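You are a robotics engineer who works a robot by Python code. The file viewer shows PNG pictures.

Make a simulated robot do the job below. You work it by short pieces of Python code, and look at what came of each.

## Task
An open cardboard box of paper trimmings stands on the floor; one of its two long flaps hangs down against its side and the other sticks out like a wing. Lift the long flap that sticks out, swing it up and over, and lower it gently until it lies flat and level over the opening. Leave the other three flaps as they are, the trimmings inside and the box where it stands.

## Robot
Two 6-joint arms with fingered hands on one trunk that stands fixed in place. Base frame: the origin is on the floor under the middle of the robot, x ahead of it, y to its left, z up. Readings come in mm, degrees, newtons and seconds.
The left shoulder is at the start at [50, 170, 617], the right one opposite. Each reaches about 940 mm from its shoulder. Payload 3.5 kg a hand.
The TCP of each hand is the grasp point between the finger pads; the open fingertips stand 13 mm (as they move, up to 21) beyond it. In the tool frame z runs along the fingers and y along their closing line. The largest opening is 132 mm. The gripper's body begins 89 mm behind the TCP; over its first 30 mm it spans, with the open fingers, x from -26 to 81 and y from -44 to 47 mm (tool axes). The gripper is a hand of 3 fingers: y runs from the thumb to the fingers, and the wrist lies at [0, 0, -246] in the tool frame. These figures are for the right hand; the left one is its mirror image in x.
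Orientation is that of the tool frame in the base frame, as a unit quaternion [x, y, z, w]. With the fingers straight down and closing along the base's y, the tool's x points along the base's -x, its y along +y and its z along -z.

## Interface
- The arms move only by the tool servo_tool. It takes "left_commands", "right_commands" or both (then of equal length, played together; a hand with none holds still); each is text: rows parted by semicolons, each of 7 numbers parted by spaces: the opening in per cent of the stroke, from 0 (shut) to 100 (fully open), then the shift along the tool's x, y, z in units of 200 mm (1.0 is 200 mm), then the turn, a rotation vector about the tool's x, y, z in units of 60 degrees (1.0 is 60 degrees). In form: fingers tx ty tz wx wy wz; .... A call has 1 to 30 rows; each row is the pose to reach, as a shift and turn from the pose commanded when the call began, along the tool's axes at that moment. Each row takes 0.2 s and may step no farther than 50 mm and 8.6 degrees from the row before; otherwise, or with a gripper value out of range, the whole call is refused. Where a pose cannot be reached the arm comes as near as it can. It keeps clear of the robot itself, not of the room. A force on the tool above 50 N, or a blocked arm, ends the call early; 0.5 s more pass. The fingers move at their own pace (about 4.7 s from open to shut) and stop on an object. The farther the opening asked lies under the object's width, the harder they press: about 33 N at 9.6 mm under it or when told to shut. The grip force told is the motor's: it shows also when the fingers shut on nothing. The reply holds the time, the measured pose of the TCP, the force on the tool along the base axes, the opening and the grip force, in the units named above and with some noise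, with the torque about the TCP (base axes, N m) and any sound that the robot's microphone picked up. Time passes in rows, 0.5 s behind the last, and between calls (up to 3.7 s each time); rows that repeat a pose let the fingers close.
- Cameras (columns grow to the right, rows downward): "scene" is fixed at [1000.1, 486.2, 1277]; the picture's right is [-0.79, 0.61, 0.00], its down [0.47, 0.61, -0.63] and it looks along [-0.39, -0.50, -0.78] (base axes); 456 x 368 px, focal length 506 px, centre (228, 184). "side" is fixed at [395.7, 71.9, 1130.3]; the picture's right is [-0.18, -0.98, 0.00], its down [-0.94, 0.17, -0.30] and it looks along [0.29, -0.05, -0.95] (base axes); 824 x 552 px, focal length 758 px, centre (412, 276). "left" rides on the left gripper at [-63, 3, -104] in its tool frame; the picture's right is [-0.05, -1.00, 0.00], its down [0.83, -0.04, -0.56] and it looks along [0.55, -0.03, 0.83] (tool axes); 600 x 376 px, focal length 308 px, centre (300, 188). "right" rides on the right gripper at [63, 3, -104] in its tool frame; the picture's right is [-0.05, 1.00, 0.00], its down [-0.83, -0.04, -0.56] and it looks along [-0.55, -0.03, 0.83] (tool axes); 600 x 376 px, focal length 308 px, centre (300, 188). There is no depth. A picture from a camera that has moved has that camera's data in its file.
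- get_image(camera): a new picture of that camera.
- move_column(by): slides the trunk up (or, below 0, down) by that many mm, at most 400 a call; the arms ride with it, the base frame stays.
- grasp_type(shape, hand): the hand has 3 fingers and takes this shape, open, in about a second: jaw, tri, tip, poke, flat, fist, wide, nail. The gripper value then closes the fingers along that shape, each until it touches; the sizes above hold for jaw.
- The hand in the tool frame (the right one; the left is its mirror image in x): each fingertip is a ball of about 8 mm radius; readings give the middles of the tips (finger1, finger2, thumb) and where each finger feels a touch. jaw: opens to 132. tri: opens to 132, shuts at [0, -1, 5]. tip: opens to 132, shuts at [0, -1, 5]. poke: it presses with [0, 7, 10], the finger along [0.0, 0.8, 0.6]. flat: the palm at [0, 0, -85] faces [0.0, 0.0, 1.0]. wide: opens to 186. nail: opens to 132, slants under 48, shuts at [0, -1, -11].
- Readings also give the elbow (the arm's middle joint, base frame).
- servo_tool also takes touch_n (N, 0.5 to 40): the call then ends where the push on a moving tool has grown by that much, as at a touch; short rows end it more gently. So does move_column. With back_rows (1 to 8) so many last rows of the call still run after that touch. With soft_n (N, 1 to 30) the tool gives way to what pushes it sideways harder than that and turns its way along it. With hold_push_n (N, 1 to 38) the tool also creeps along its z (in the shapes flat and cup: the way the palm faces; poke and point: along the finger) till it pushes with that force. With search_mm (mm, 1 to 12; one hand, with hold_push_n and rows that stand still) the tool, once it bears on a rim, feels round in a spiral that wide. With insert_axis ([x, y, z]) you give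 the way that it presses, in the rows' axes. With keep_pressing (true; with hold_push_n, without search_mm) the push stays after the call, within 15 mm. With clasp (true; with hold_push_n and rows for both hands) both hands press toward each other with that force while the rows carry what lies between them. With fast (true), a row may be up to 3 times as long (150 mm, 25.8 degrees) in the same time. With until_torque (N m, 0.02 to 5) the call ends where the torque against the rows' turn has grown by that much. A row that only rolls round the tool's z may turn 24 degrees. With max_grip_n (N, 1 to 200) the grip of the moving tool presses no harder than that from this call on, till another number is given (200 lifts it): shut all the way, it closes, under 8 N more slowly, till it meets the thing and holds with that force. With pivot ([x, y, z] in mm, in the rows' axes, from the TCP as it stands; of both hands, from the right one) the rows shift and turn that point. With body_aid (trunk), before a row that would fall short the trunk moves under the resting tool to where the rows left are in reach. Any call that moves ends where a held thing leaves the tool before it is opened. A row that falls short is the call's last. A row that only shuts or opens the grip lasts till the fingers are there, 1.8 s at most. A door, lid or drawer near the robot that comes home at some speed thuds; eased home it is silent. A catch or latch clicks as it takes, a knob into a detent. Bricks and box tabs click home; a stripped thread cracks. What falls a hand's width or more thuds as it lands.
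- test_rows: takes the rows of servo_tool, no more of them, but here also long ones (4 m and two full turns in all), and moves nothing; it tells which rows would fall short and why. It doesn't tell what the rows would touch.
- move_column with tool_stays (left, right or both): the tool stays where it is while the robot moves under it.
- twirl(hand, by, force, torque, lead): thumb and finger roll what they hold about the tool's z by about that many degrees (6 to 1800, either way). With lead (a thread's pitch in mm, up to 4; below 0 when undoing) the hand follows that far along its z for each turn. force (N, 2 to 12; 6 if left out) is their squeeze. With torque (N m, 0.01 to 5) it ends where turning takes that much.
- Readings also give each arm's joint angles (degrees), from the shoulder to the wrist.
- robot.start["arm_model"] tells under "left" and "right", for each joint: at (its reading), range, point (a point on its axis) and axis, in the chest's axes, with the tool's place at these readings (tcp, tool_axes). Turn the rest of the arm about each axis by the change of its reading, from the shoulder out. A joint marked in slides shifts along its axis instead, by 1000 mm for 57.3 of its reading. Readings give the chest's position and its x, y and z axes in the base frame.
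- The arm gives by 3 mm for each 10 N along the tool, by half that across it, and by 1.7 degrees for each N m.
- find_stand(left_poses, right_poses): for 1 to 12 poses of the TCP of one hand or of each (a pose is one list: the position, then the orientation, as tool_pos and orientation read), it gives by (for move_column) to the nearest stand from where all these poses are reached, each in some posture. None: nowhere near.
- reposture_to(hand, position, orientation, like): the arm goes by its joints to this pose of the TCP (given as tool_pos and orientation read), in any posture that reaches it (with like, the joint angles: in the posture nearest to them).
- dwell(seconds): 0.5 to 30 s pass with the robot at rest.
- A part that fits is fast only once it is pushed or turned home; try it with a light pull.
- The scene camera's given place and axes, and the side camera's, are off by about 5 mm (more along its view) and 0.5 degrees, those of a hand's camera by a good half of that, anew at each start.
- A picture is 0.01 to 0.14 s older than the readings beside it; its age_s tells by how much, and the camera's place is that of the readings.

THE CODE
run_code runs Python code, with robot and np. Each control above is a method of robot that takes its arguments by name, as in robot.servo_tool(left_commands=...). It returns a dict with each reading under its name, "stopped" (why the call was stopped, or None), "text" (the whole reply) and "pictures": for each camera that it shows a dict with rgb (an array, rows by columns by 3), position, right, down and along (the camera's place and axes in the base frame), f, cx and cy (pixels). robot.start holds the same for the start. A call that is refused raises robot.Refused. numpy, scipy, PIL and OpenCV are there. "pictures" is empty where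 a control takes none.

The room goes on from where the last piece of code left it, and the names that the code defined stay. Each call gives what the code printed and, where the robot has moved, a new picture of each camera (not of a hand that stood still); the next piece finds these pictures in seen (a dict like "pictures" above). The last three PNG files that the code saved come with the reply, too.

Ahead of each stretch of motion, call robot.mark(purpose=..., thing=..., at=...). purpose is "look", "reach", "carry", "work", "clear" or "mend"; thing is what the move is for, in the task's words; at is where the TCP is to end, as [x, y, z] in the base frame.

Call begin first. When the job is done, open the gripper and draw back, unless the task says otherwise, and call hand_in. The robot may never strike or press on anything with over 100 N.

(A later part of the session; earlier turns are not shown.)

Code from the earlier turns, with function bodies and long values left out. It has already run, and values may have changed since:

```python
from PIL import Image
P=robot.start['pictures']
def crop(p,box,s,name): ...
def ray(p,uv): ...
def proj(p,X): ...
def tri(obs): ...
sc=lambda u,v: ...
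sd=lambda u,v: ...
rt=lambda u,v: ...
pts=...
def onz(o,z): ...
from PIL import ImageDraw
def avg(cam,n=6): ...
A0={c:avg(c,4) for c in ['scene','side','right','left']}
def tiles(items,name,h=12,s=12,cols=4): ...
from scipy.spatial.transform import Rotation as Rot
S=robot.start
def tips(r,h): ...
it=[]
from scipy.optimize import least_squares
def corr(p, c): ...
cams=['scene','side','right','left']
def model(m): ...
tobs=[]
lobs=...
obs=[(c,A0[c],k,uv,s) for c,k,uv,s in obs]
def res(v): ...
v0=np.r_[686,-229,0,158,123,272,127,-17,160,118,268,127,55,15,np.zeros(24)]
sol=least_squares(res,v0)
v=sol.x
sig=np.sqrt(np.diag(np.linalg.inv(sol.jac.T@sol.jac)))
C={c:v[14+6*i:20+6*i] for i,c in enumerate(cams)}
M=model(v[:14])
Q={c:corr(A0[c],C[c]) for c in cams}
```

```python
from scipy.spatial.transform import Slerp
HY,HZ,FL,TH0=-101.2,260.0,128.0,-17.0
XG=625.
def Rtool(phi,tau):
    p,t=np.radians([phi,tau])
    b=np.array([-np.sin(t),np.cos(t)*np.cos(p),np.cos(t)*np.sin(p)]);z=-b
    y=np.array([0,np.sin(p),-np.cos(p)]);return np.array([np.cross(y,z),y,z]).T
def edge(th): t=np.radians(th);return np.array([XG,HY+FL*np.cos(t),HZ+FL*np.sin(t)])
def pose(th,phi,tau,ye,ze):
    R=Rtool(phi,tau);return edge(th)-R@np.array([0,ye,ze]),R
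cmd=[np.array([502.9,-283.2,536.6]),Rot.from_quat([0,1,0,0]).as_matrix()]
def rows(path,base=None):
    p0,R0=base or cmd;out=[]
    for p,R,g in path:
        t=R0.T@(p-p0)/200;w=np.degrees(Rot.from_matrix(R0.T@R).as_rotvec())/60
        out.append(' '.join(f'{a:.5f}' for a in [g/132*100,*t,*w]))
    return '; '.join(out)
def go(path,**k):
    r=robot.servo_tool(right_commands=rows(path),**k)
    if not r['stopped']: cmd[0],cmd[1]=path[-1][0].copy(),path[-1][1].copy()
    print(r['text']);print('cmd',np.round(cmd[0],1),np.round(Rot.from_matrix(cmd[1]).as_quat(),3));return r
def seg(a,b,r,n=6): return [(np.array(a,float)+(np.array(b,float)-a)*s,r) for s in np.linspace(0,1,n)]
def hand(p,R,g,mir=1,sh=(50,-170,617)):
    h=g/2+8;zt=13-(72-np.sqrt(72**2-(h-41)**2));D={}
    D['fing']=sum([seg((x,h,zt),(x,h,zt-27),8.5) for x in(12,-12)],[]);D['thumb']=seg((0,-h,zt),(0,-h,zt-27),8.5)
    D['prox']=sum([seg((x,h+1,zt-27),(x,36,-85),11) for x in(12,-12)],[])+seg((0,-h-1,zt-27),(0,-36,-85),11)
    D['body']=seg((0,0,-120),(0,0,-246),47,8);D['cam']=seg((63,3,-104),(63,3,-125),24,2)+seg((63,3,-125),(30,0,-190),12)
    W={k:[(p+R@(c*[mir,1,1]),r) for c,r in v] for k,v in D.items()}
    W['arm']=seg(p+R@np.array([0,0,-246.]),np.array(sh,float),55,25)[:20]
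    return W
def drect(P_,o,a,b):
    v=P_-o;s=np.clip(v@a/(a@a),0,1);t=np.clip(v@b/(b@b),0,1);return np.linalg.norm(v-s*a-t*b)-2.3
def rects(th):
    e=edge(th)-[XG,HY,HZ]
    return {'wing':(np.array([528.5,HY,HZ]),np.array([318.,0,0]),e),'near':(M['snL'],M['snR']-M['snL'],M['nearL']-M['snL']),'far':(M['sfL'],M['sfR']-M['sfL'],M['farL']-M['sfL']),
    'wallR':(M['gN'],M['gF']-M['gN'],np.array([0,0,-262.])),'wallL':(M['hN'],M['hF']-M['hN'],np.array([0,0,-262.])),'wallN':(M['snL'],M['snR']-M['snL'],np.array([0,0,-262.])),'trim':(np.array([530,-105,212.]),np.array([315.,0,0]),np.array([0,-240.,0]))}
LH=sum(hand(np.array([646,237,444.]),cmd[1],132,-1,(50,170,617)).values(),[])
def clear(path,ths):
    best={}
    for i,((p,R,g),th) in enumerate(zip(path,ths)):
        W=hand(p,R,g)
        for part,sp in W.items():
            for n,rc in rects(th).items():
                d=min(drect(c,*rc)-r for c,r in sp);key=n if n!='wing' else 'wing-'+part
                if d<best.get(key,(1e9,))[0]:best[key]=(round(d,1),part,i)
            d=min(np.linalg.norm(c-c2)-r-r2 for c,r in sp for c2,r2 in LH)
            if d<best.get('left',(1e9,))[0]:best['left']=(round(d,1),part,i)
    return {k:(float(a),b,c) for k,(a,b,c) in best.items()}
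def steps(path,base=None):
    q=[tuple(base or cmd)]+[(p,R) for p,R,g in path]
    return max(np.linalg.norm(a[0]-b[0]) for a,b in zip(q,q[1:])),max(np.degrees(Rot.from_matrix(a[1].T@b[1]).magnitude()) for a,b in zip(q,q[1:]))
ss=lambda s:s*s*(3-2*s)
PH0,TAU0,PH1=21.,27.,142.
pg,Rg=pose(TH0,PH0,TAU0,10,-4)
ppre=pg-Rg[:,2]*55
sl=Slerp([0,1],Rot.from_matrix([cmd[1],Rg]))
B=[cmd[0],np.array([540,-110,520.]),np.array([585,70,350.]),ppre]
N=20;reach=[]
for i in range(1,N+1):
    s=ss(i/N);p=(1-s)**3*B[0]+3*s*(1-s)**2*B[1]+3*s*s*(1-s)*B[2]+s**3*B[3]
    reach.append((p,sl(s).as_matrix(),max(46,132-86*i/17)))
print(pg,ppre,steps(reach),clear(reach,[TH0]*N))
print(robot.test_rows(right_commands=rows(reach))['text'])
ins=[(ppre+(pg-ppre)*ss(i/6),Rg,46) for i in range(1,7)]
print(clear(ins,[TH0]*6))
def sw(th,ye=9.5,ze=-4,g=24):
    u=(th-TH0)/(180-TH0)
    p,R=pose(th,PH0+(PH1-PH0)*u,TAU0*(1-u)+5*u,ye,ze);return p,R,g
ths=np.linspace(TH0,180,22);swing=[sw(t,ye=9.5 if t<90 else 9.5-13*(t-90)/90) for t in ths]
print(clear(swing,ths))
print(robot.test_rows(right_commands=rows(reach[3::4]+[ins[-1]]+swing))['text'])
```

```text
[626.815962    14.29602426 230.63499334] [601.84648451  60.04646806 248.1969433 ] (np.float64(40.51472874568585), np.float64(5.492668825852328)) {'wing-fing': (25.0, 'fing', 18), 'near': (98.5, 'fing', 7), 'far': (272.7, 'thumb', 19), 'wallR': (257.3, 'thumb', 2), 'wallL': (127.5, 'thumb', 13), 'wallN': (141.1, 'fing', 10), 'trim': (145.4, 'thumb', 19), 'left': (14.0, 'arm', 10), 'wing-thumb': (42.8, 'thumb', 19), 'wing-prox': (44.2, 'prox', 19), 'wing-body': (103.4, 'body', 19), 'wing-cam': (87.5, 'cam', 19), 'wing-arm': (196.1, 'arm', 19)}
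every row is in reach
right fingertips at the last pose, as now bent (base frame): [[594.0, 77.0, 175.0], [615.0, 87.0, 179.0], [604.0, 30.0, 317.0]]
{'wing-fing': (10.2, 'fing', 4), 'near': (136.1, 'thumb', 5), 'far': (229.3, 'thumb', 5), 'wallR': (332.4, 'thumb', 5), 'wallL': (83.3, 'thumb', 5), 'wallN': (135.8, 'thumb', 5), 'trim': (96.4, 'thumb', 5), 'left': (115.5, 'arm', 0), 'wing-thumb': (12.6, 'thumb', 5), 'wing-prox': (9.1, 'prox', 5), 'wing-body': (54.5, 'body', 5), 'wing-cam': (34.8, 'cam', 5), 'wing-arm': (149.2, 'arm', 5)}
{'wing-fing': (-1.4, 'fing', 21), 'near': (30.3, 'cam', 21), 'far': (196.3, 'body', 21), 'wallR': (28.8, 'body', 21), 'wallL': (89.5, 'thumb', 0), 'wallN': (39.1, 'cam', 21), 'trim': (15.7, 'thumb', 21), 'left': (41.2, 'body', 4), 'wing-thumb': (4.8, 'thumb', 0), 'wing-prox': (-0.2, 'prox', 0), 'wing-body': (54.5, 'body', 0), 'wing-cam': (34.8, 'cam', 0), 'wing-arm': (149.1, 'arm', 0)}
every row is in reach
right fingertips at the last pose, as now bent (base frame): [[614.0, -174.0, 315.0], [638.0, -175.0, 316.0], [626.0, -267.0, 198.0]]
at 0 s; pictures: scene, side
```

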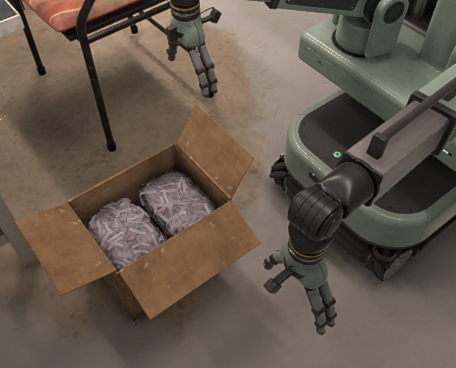

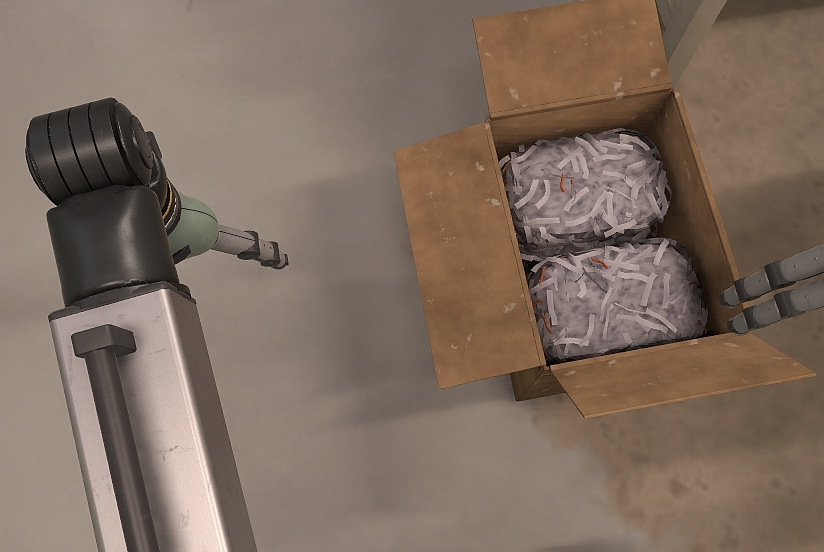

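```python
def mkreach(B1,B2,N=20):
    B=[cmd[0],np.array(B1,float),np.array(B2,float),ppre];out=[]
    for i in range(1,N+1):
        s=ss(i/N);p=(1-s)**3*B[0]+3*s*(1-s)**2*B[1]+3*s*s*(1-s)*B[2]+s**3*B[3]
        out.append((p,sl(s).as_matrix(),max(46,132-86*i/16)))
    return out
for B1,B2 in [((560,-200,430),(590,50,320)),((570,-220,420),(585,50,310)),((560,-190,420),(580,40,310))]:
    reach=mkreach(B1,B2);print(steps(reach),clear(reach,[TH0]*20))
```

```text
(np.float64(41.291366217975245), np.float64(5.492668825852328)) {'wing-fing': (21.2, 'fing', 15), 'near': (68.8, 'fing', 8), 'far': (266.9, 'thumb', 13), 'wallR': (210.9, 'thumb', 6), 'wallL': (79.9, 'fing', 9), 'wallN': (86.9, 'fing', 9), 'trim': (119.6, 'fing', 10), 'left': (68.1, 'body', 12), 'wing-thumb': (42.8, 'thumb', 19), 'wing-prox': (43.3, 'prox', 15), 'wing-body': (103.4, 'body', 19), 'wing-cam': (87.5, 'cam', 19), 'wing-arm': (196.1, 'arm', 19)}
(np.float64(42.00912581844144), np.float64(5.492668825852328)) {'wing-fing': (18.5, 'fing', 14), 'near': (64.8, 'fing', 8), 'far': (264.9, 'thumb', 12), 'wallR': (201.3, 'thumb', 6), 'wallL': (69.7, 'fing', 9), 'wallN': (77.9, 'fing', 9), 'trim': (110.0, 'fing', 10), 'left': (70.4, 'body', 12), 'wing-thumb': (42.8, 'thumb', 19), 'wing-prox': (40.4, 'prox', 14), 'wing-body': (103.4, 'body', 19), 'wing-cam': (87.5, 'cam', 19), 'wing-arm': (196.1, 'arm', 19)}
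(np.float64(40.42296390675833), np.float64(5.492668825852328)) {'wing-fing': (17.5, 'fing', 14), 'near': (62.8, 'fing', 8), 'far': (268.5, 'thumb', 13), 'wallR': (207.1, 'thumb', 6), 'wallL': (73.6, 'fing', 9), 'wallN': (79.9, 'fing', 9), 'trim': (113.1, 'fing', 10), 'left': (73.8, 'body', 12), 'wing-thumb': (42.8, 'thumb', 19), 'wing-prox': (39.2, 'prox', 14), 'wing-body': (103.4, 'body', 19), 'wing-cam': (87.5, 'cam', 19), 'wing-arm': (196.1, 'arm', 19)}
at 0 s; pictures: none, as the robot has not moved
```

```python
reach=mkreach((555,-195,435),(585,65,325))
print(steps(reach),clear(reach,[TH0]*20))
t=robot.test_rows(right_commands=rows(reach))['text'];print(t)
if t.startswith('every row'):
    robot.mark(purpose='reach',thing='the long flap that sticks out',at=np.round(ppre).tolist())
    r=go(reach)
```

```text
(np.float64(41.817220339807776), np.float64(5.492668825852328)) {'wing-fing': (24.9, 'fing', 16), 'near': (70.1, 'fing', 8), 'far': (272.1, 'thumb', 13), 'wallR': (216.0, 'thumb', 6), 'wallL': (87.1, 'fing', 9), 'wallN': (92.8, 'fing', 9), 'trim': (127.3, 'fing', 10), 'left': (60.5, 'arm', 10), 'wing-thumb': (42.8, 'thumb', 19), 'wing-prox': (44.2, 'prox', 19), 'wing-body': (103.4, 'body', 19), 'wing-cam': (87.5, 'cam', 19), 'wing-arm': (196.1, 'arm', 19)}
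every row is in reach
right fingertips at the last pose, as now bent (base frame): [[594.0, 77.0, 175.0], [615.0, 87.0, 179.0], [604.0, 30.0, 317.0]]
clock: 5.2
left_tool_pos: [646.6, 237.5, 442.0]
left_orientation: [0.0, 1.0, 0.0, -0.001]
left_ft_force: [0.5, 0.6, -0.6]
left_moment: [0.0, -0.01, 0.02]
left_opening: 132.1
left_grasp_force: 0.1
left_shape: jaw
left_fingertips: [[-12.2, 74.0, 5.1], [12.6, 74.9, 4.7], [0.1, -74.9, 3.8]]
left_joint angles: [6.4, 96.9, 0.0, 10.6, 0.0, -97.0, 83.6]
left_elbow: [545.7, 226.8, 678.8]
right_tool_pos: [602.3, 59.8, 247.6]
right_orientation: [-0.131, 0.802, -0.55, 0.193]
right_ft_force: [0.1, -0.3, 0.4]
right_moment: [0.01, 0.02, -0.02]
right_opening: 45.7
right_grasp_force: 0.2
right_shape: jaw
right_fingertips: [[11.7, 30.8, 4.9], [-12.2, 30.7, 5.2], [-0.4, -32.4, 4.1]]
right_joint angles: [-44.6, 64.9, 0.0, 15.1, -66.3, -95.8, -51.0]
right_elbow: [426.2, 201.7, 368.4]
right joints allow a turn about the tool's z of: [220.0, -120.0]
trunk travel left (down, up): [-102.0, 608.0]
chest position: [0.5, -0.4, 616.7]
chest axes: [[1.0, 0.0, -0.0002], [0.0, 1.0, -0.0005], [0.0002, 0.0005, 1.0]]
cmd [601.8  60.  248.2] [-0.132  0.801 -0.551  0.192]
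at 5 s; pictures: scene, right, side
```

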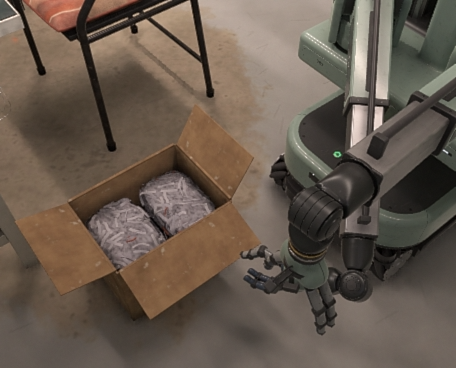

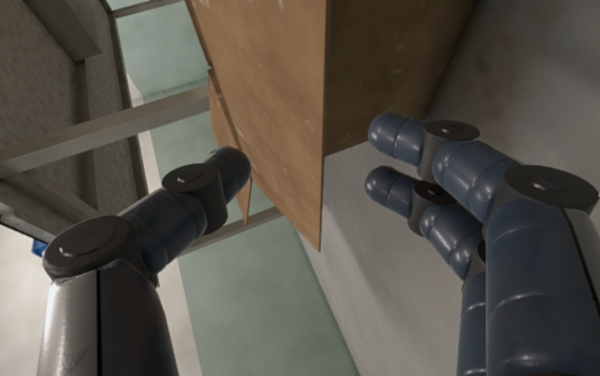

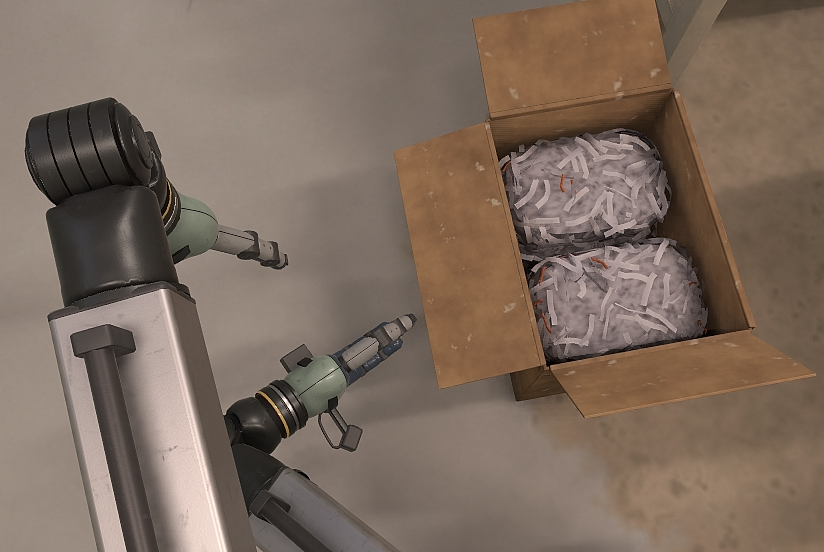

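```python
def wingpts(th):
    e=edge(th);return [np.array([528.5,HY,HZ]),np.array([528.5,e[1],e[2]]),np.array([846.8,e[1],e[2]]),np.array([846.8,HY,HZ])]
def overlay(p,c,th,name,box=None,s=2,extra=()):
    q=corr(p,C[c]);im=Image.fromarray(p['rgb']);box=box or (0,0,im.width,im.height)
    im=im.crop(box);im=im.resize((im.width*s,im.height*s),Image.BICUBIC);d=ImageDraw.Draw(im)
    w=wingpts(th)
    def dot(x,col,k=1):
        if (x-q['position'])@q['along']<10:return
        u=(proj(q,x)-box[:2])*s;d.ellipse((u[0]-k,u[1]-k,u[0]+k,u[1]+k),fill=col)
    for a,b in zip(w,w[1:]+w[:1]):
        for t in np.linspace(0,1,16):dot(a+(b-a)*t,(0,255,0))
    for k in ['nearL','nearR','farL','farR','gN','gF','bNL','bFL']:dot(M[k],(0,255,255),2)
    for x in extra:dot(x,(255,0,0),2)
    im.save(name)
A1={c:seen[c] for c in ['scene','side','right']};r1=r
overlay(seen['right'],'right',TH0,'o_right.png',extra=tips(r,'right'))
overlay(seen['scene'],'scene',TH0,'o_scene.png',(200,210,380,340),6,extra=tips(r,'right'))
overlay(seen['side'],'side',TH0,'o_side.png',(220,280,470,470),5,extra=tips(r,'right'))
q=corr(seen['right'],C['right']);Rm=Rot.from_quat(r['right_orientation']).as_matrix();pm=np.array(r['right_tool_pos'])
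def toolx(uv,x):
    o,d=ray(q,uv);o=Rm.T@(o-pm);d=Rm.T@d;return np.round(o+d*(x-o[0])/d[0],1)
print('finger tip',toolx((390,133),12),'dip',toolx((452,129),21),'pip',toolx((550,184),22))
print('thumb tip',toolx((231,165),0),'dip',toolx((191,176),9),'pip',toolx((88,243),10))
```

```text
finger tip [12.  30.6  2.2] dip [ 21.   43.7 -17.1] pip [ 22.   50.6 -50.1]
thumb tip [  0.  -31.7   4.8] dip [  9.  -39.1 -18.1] pip [ 10.  -54.7 -49.9]
at 5 s; pictures: o_right.png, o_scene.png, o_side.png
```

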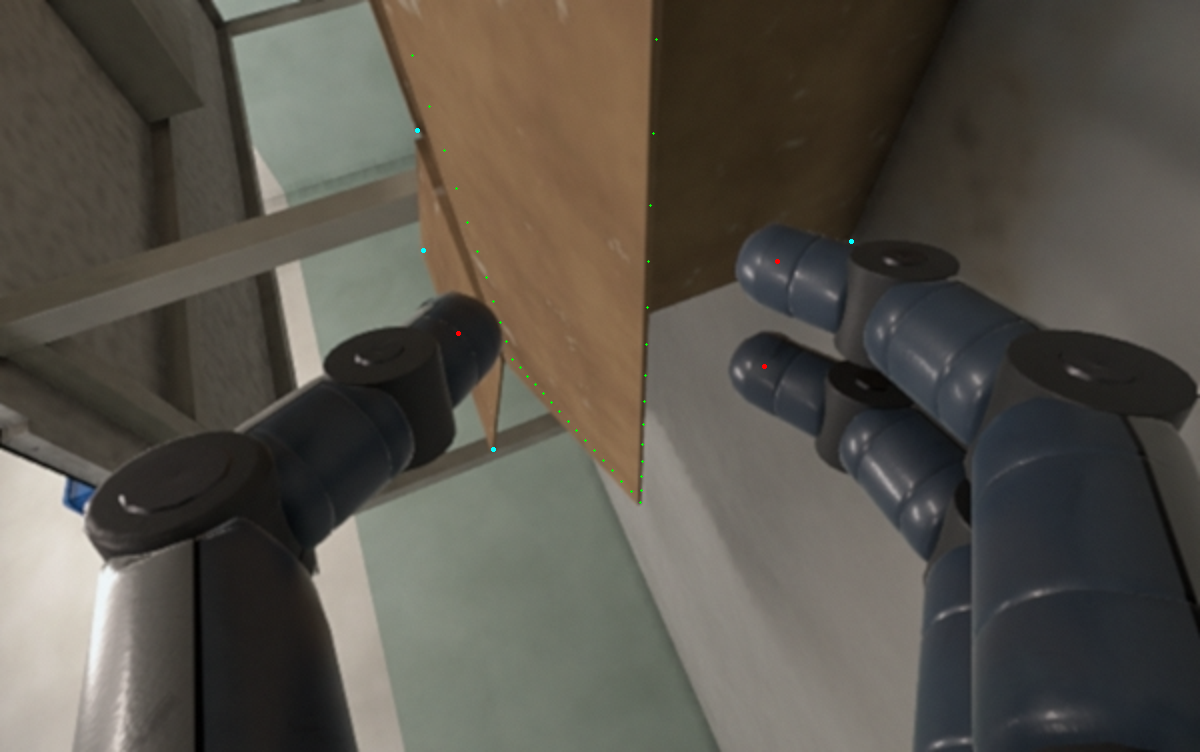

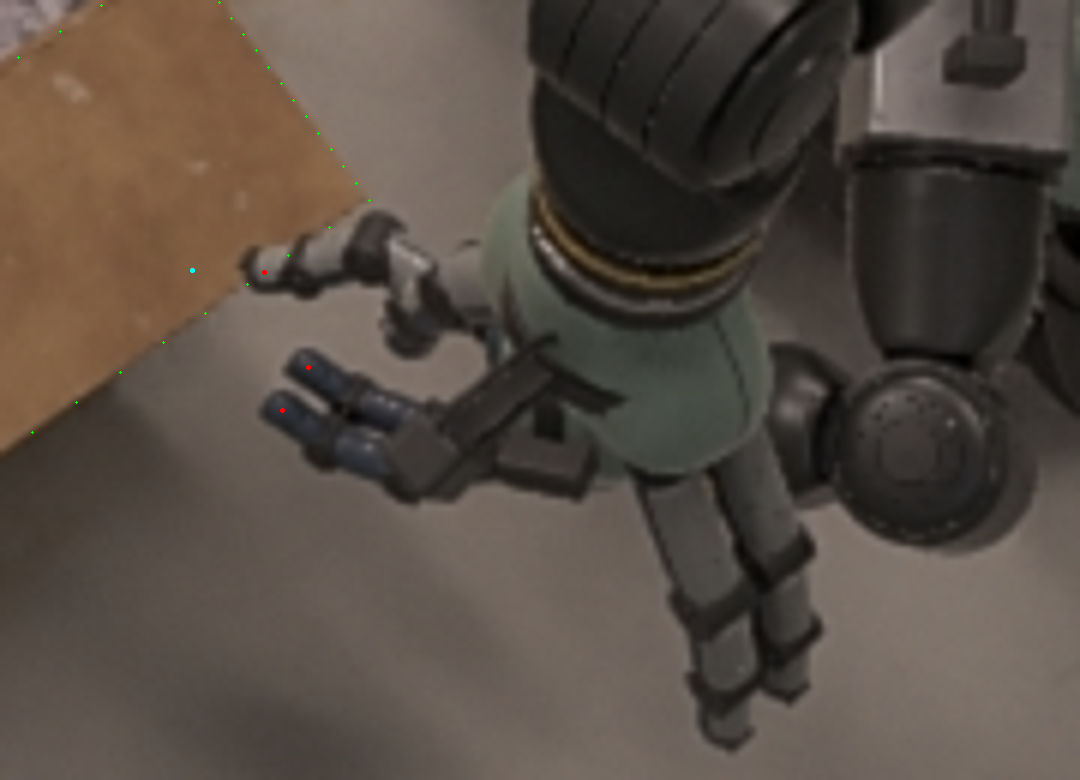

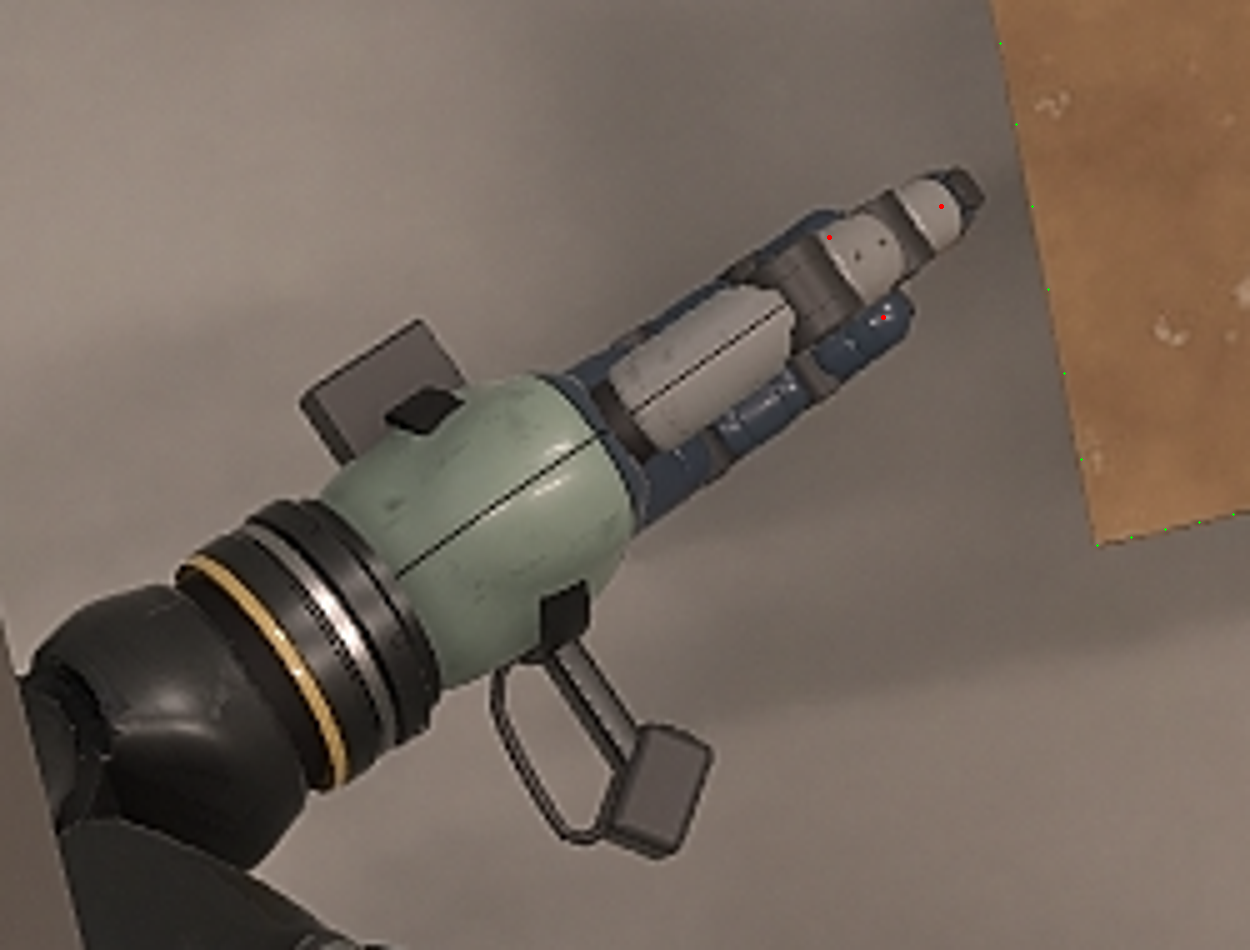

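```python
HZ=261.3;TH0=-17.5;RC=104.;XC=634.
def cage(th,g=21.,t=0.,phi=None,tau=None):
    u=(th-TH0)/(180-TH0)
    R=Rtool(PH0+(PH1-PH0)*u if phi is None else phi,TAU0*(1-u)+3*u if tau is None else tau);a=np.radians(th)
    c=np.array([XC,HY+RC*np.cos(a)-t*np.sin(a),HZ+RC*np.sin(a)+t*np.cos(a)])
    return c-R@np.array([0,-0.5,4.5]),R,g
pg,Rg,_=cage(TH0);print(pg)
p0=cmd[0].copy()
ins=[(p0+(pg-p0)*ss(i/8),Rg,g) for i,g in zip(range(1,9),[46,46,46,46,42,36,30,24])]
robot.mark(purpose='reach',thing='the long flap that sticks out',at=np.round(pg).tolist())
r=go(ins)
```

```text
[631.95704275   1.90896498 230.99669345]
clock: 7.4
left_tool_pos: [646.7, 237.4, 442.0]
left_orientation: [0.0, 1.0, 0.0, -0.001]
left_ft_force: [0.0, -0.6, -0.2]
left_moment: [0.02, 0.0, -0.03]
left_opening: 132.1
left_grasp_force: 0.0
left_shape: jaw
left_fingertips: [[-12.2, 74.0, 5.1], [12.6, 74.9, 4.7], [0.1, -74.9, 3.8]]
left_joint angles: [6.4, 96.9, 0.0, 10.6, 0.0, -97.0, 83.6]
left_elbow: [545.7, 226.8, 678.8]
right_tool_pos: [632.5, 1.6, 230.9]
right_orientation: [-0.131, 0.802, -0.551, 0.193]
right_ft_force: [0.1, 0.3, 0.0]
right_moment: [-0.03, -0.02, 0.01]
right_opening: 22.8
right_grasp_force: 0.0
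right_shape: jaw
right_fingertips: [[12.4, 18.0, 3.8], [-11.3, 17.4, 4.0], [-0.1, -18.6, 3.3]]
right_joint angles: [-38.7, 63.0, 0.0, 14.7, -68.9, -90.2, -51.3]
right_elbow: [451.1, 153.7, 355.3]
right joints allow a turn about the tool's z of: [220.0, -120.0]
trunk travel left (down, up): [-102.0, 608.0]
chest position: [0.5, -0.4, 616.7]
chest axes: [[1.0, 0.0, -0.0002], [0.0, 1.0, -0.0005], [0.0002, 0.0005, 1.0]]
cmd [632.    1.9 231. ] [-0.132  0.801 -0.551  0.192]
at 7 s; pictures: scene, right, side
```

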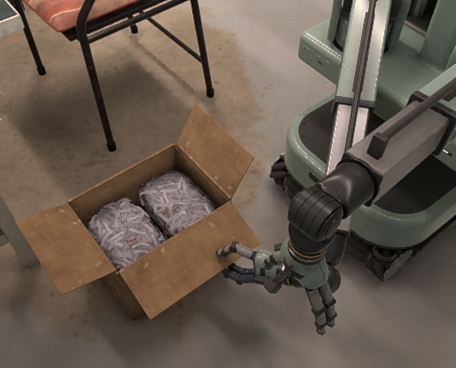

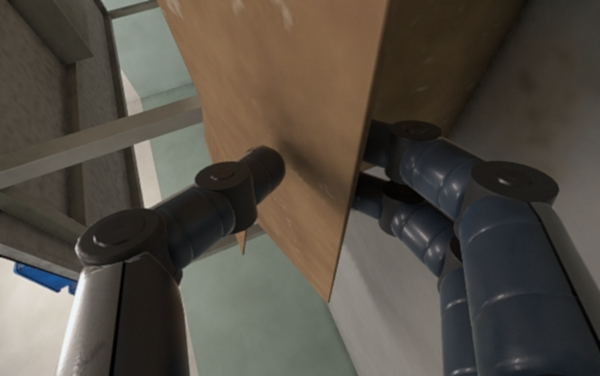

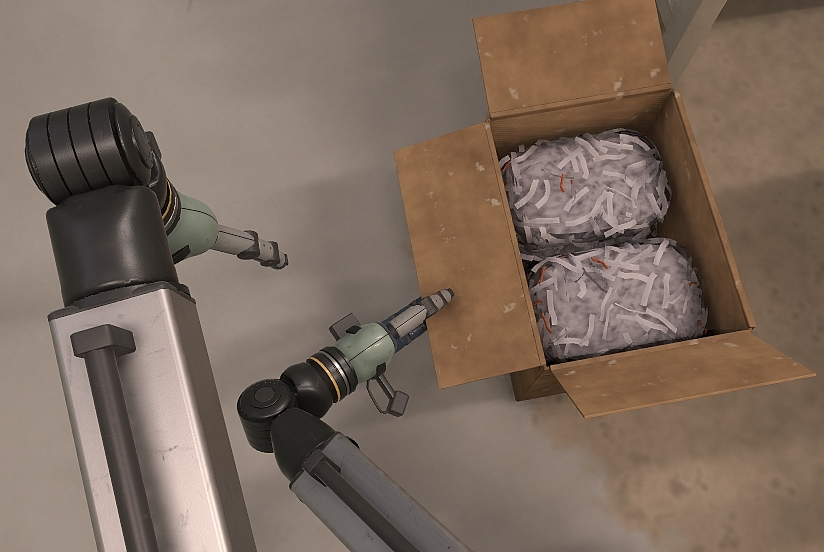

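```python
def ease(n,a=4,b=4):
    w=np.ones(n)
    for i in range(a):w[i]=(i+1)/(a+1)
    for i in range(b):w[-1-i]=(i+1)/(b+1)
    return np.cumsum(w)/w.sum()
ths=TH0+(135-TH0)*ease(28)
swing=[cage(t,24) for t in ths];print(steps(swing))
t=robot.test_rows(right_commands=rows(swing))['text'];print(t)
if t.startswith('every row'):
    robot.mark(purpose='work',thing='the long flap that sticks out',at=np.round(swing[-1][0]).tolist())
    r=go(swing)
```

```text
(np.float64(11.824427031757931), np.float64(3.9687419336432272))
every row is in reach
right fingertips at the last pose, as now bent (base frame): [[622.0, -158.0, 341.0], [646.0, -160.0, 344.0], [634.0, -191.0, 329.0]]
clock: 13.4
left_tool_pos: [646.7, 237.2, 442.0]
left_orientation: [0.0, 1.0, 0.0, -0.001]
left_ft_force: [0.2, 0.0, -0.1]
left_moment: [0.0, 0.0, 0.01]
left_opening: 132.1
left_grasp_force: 0.0
left_shape: jaw
left_fingertips: [[-12.2, 74.0, 5.1], [12.6, 74.9, 4.7], [0.1, -74.9, 3.8]]
left_joint angles: [6.4, 96.9, 0.0, 10.6, 0.0, -97.0, 83.6]
left_elbow: [545.7, 226.8, 678.8]
right_tool_pos: [632.8, -176.2, 340.3]
right_orientation: [0.016, 0.975, 0.211, 0.073]
right_ft_force: [-0.8, 0.7, 1.1]
right_moment: [0.04, -0.03, -0.02]
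right_opening: 22.7
right_grasp_force: 0.0
right_shape: jaw
right_fingertips: [[12.5, 20.6, 5.2], [-12.6, 20.1, 6.1], [-0.8, -21.4, 3.9]]
right_touch: [[12.2, 11.6, 8.1], -, -]
right_joint angles: [11.0, 84.3, 0.0, 8.0, 25.8, -81.1, -102.5]
right_elbow: [499.7, -257.1, 572.6]
right joints allow a turn about the tool's z of: [270.0, -70.0]
trunk travel left (down, up): [-102.0, 608.0]
chest position: [0.6, -0.7, 616.7]
chest axes: [[1.0, 0.0, -0.0003], [0.0, 1.0, 0.0], [0.0003, 0.0, 1.0]]
cmd [ 633.3 -176.1  339.1] [0.016 0.975 0.211 0.072]
at 13 s; pictures: scene, right, side
```

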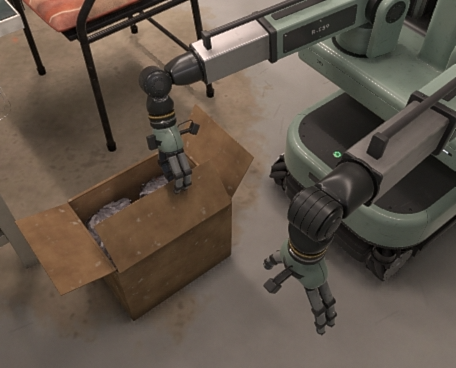

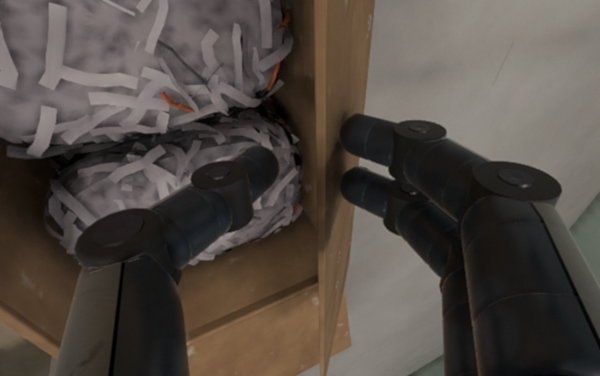

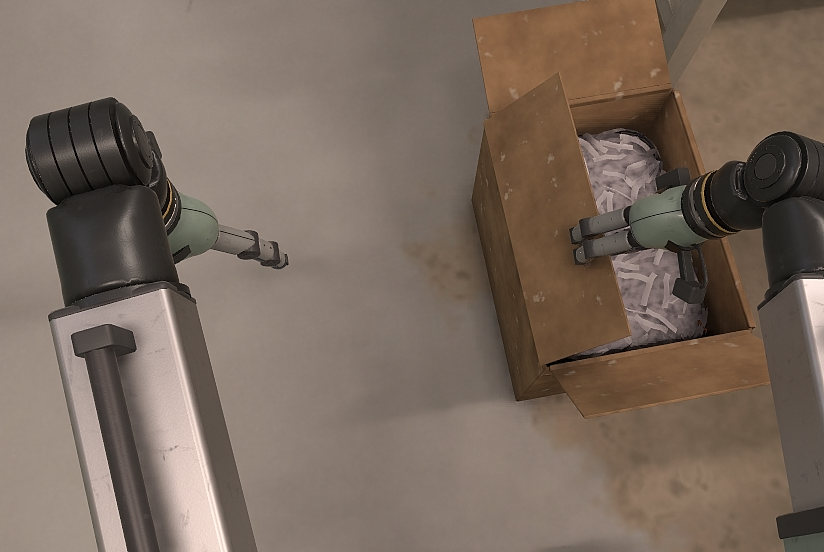

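```python
A2={c:avg(c,3) for c in ['scene','side','right']};r2=r
fs=[robot.get_image(camera='scene') for i in range(1)];print(fs[0]['text'])
Qs=lambda p,c:corr(p,C[c])
it=[('side F',A2['side'],(559,72.5)),('side N',A2['side'],(630.5,335.5)),('side hF',A2['side'],(485,121)),('side hN',A2['side'],(541,365)),
    ('scene F',A2['scene'],proj(Q['scene'],wingpts(130)[2])),('scene N',A2['scene'],proj(Q['scene'],wingpts(130)[1])),('side bNL',A2['side'],(516.7,400.9)),('side nearL',A2['side'],(585.2,417.2))]
tiles(it,'t.png')
overlay(A2['right'],'right',130,'o_right.png',extra=tips(r,'right'))
overlay(A2['scene'],'scene',130,'o_scene.png',(0,80,280,340),4,extra=tips(r,'right'))
```

```text
taken
at 13 s; pictures: t.png, o_right.png, o_scene.png
```

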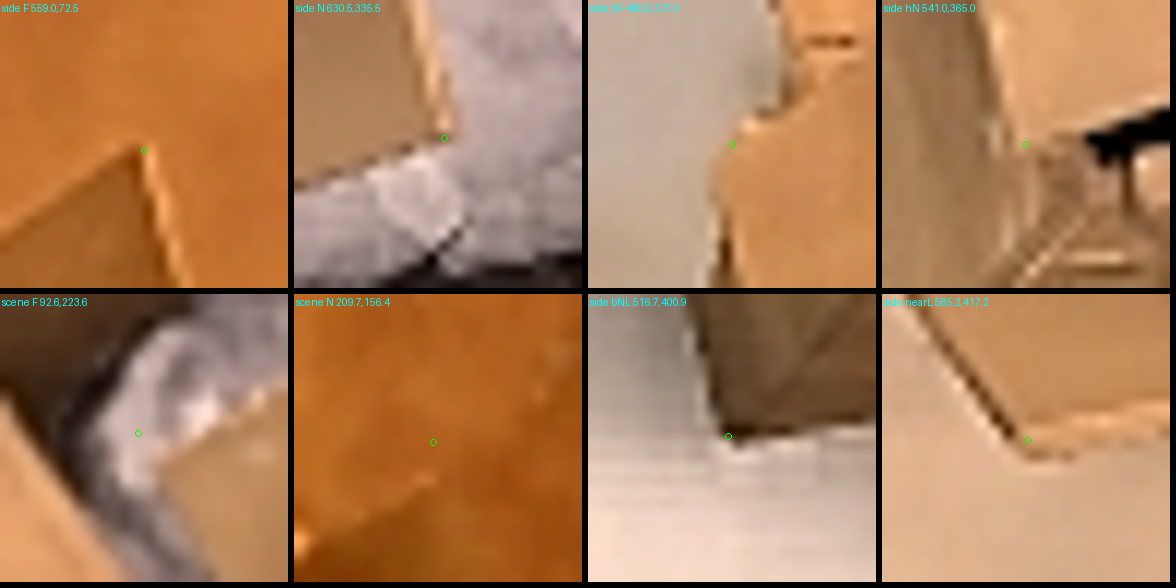

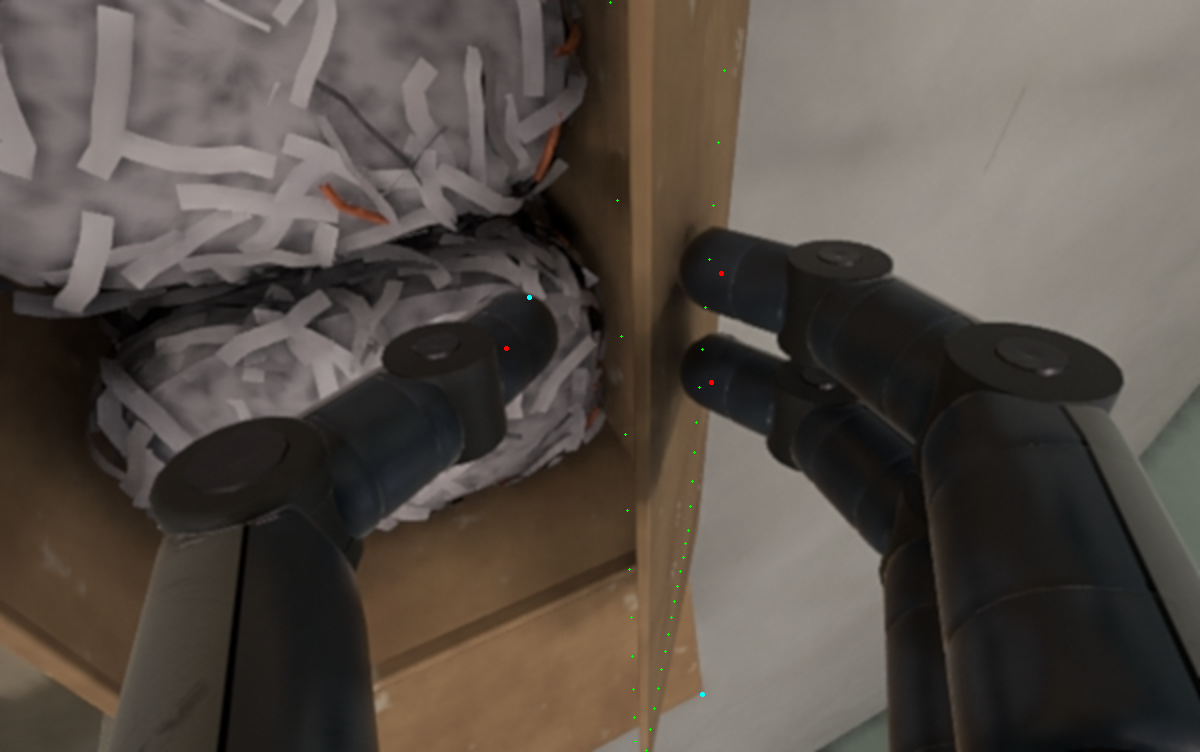

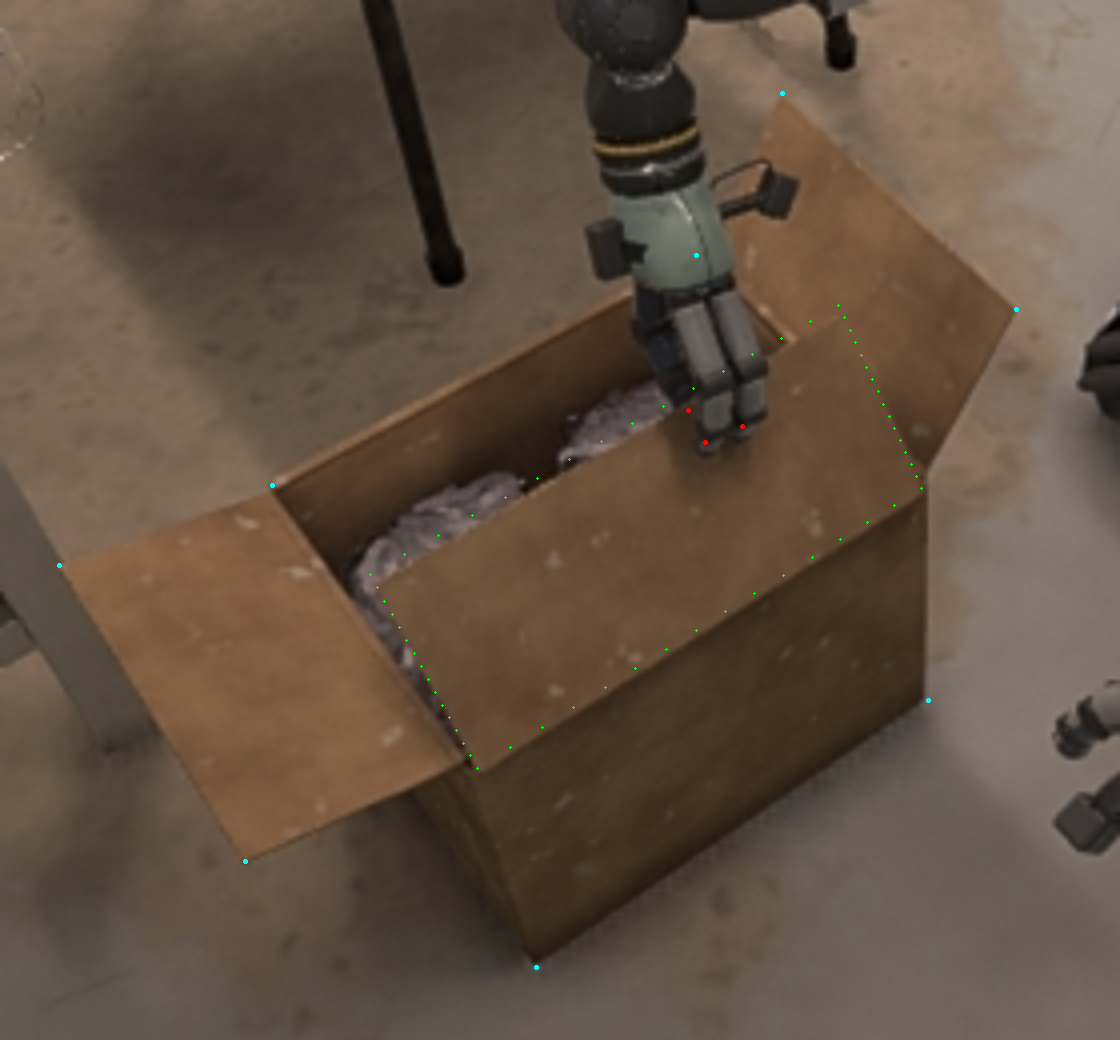

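```python
eF=tri([(Q['side'],np.array([558.8,72.2])),(Q['scene'],np.array([94.2,226.2]))]);eN=tri([(Q['side'],np.array([630.6,335.3])),(Q['scene'],np.array([209.8,159.2]))])
print(eF,eN)
qr=Qs(A2['right'],'right')
# rays projected to the y-z plane (edge runs along x)
def yz(lines):
    A=[];b=[]
    for p,uv,w in lines:
        o,d=ray(p,uv);n=np.array([-d[2],d[1]]);n/=np.linalg.norm(n);A.append(n*w);b.append(n@o[1:]*w)
    x=np.linalg.lstsq(np.array(A),np.array(b),rcond=None)[0];return x,np.round((np.array(A)@x-b)/[l[2] for l in lines],1)
print(yz([(Q['side'],(558.8,72.2),1),(Q['side'],(630.6,335.3),1),(Q['scene'],(94.2,226.2),.6),(Q['scene'],(209.8,159.2),.6),(qr,(320.5,0),1),(qr,(321.5,200),1)]))
print('hinge outer',yz([(Q['side'],(483.5,122.5),1),(Q['side'],(540,365),1),(Q['scene'],(119.7,272.5),.6),(Q['scene'],(231.2,203.3),.6),(qr,(374.5,0),1),(qr,(352,230),1)]))
print(tips(r,'right'))
```

```text
(array([ 846.74576086, -178.0348358 ,  355.81792968]), [[-0.1, 0.1], [-0.1, -0.0]]) (array([ 529.63886171, -180.11752143,  351.93999854]), [[0.7, -0.7], [0.4, 0.2]])
(array([-178.12832881,  355.71328109]), array([ 0.1, -0.2, -0.2,  0.3, -0. ,  0. ]))
hinge outer (array([-96.43604957, 263.40999623]), array([ 0. , -0.6,  1.8, -0.7, -0.1,  0.3]))
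[[ 621.22239753 -154.54311718  342.44208953]
 [ 646.17613225 -156.18565299  344.82603577]
 [ 634.16371812 -194.14013376  328.04839302]]
at 13 s; pictures: none, as the robot has not moved
```

```python
e=ease(18,3,9);low=[]
for s in e:
    p,R,g=cage(135+45*s,24,t=6*s);low.append((p+np.array([0,2.5,0])*s,R,g))
print(steps(low))
t=robot.test_rows(right_commands=rows(low))['text'];print(t)
if t.startswith('every row'):
    robot.mark(purpose='work',thing='the long flap that sticks out',at=np.round(low[-1][0]).tolist())
    r=go(low);print(tips(r,'right'))
```

```text
(np.float64(7.387610813575868), np.float64(2.3422194695611283))
every row is in reach
right fingertips at the last pose, as now bent (base frame): [[622.0, -189.0, 270.0], [646.0, -189.0, 271.0], [634.0, -216.0, 239.0]]
clock: 17.4
left_tool_pos: [646.7, 237.2, 442.1]
left_orientation: [0.0, 1.0, 0.0, -0.001]
left_ft_force: [0.8, 0.8, -0.6]
left_moment: [0.0, -0.03, -0.01]
left_opening: 132.1
left_grasp_force: 0.0
left_shape: jaw
left_fingertips: [[-12.2, 74.0, 5.1], [12.6, 74.9, 4.7], [0.1, -74.9, 3.8]]
left_joint angles: [6.4, 96.9, 0.0, 10.6, 0.0, -97.0, 83.6]
left_elbow: [547.1, 227.5, 676.3]
right_tool_pos: [634.5, -206.2, 258.4]
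right_orientation: [0.012, 0.899, 0.437, 0.024]
right_ft_force: [0.2, 0.3, -0.2]
right_moment: [0.02, -0.01, -0.02]
right_opening: 23.4
right_grasp_force: 0.0
right_shape: jaw
right_fingertips: [[12.5, 20.6, 5.2], [-12.6, 20.1, 6.1], [-0.8, -21.4, 3.9]]
right_touch: [[11.2, 14.2, 8.8], -, -]
right_joint angles: [21.9, 71.5, 0.0, 13.1, 48.5, -92.0, -118.0]
right_elbow: [536.8, -364.6, 442.1]
right joints allow a turn about the tool's z of: [290.0, -50.0]
trunk travel left (down, up): [-102.0, 608.0]
chest position: [0.6, -0.8, 616.7]
chest axes: [[1.0, 0.0, -0.0003], [0.0, 1.0, 0.0001], [0.0003, -0.0001, 1.0]]
heard: thud
cmd [ 633.8 -205.9  258.5] [0.011 0.898 0.438 0.024]
[[ 622.30932203 -188.85953415  270.98354539]
 [ 647.42115533 -189.52986008  270.85512666]
 [ 635.49522547 -216.39108722  239.19163548]]
at 17 s; pictures: scene, right, side
```

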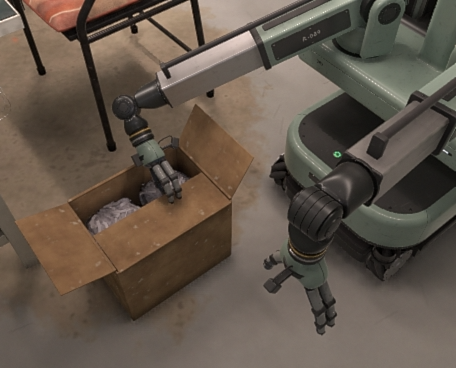

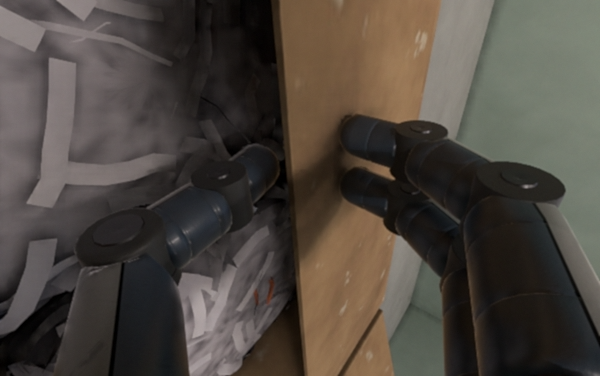

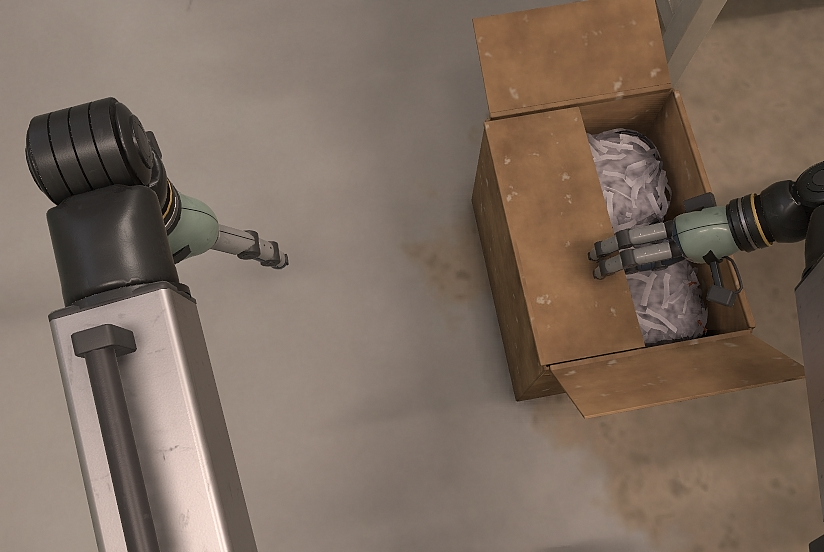

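```python
A3={c:avg(c,3) for c in ['scene','side','right']};r3=r
def diff(a,b):
    a=a['rgb'].astype(float);b=b['rgb'].astype(float);k=np.median(a/(b+1e-3),axis=(0,1));return np.clip(128+3*(b*k-a),0,255).astype(np.uint8)
im=Image.new('RGB',(824+684,552));im.paste(Image.fromarray(diff(A0['side'],A3['side'])),(0,0));im.paste(Image.fromarray(diff(A0['scene'],A3['scene'])).resize((684,552)),(824,0));im.save('d.png')
HY=-98.5;FL=125.
w=wingpts(180)
it=[(f'{c}{i}',A3[c],proj(Q[c],w[i])) for c in ['side','scene'] for i in range(4)]
tiles(it,'t.png')
overlay(A3['right'],'right',180,'o_right.png',extra=tips(r,'right'))
```

```text
at 17 s; pictures: d.png, t.png, o_right.png
```

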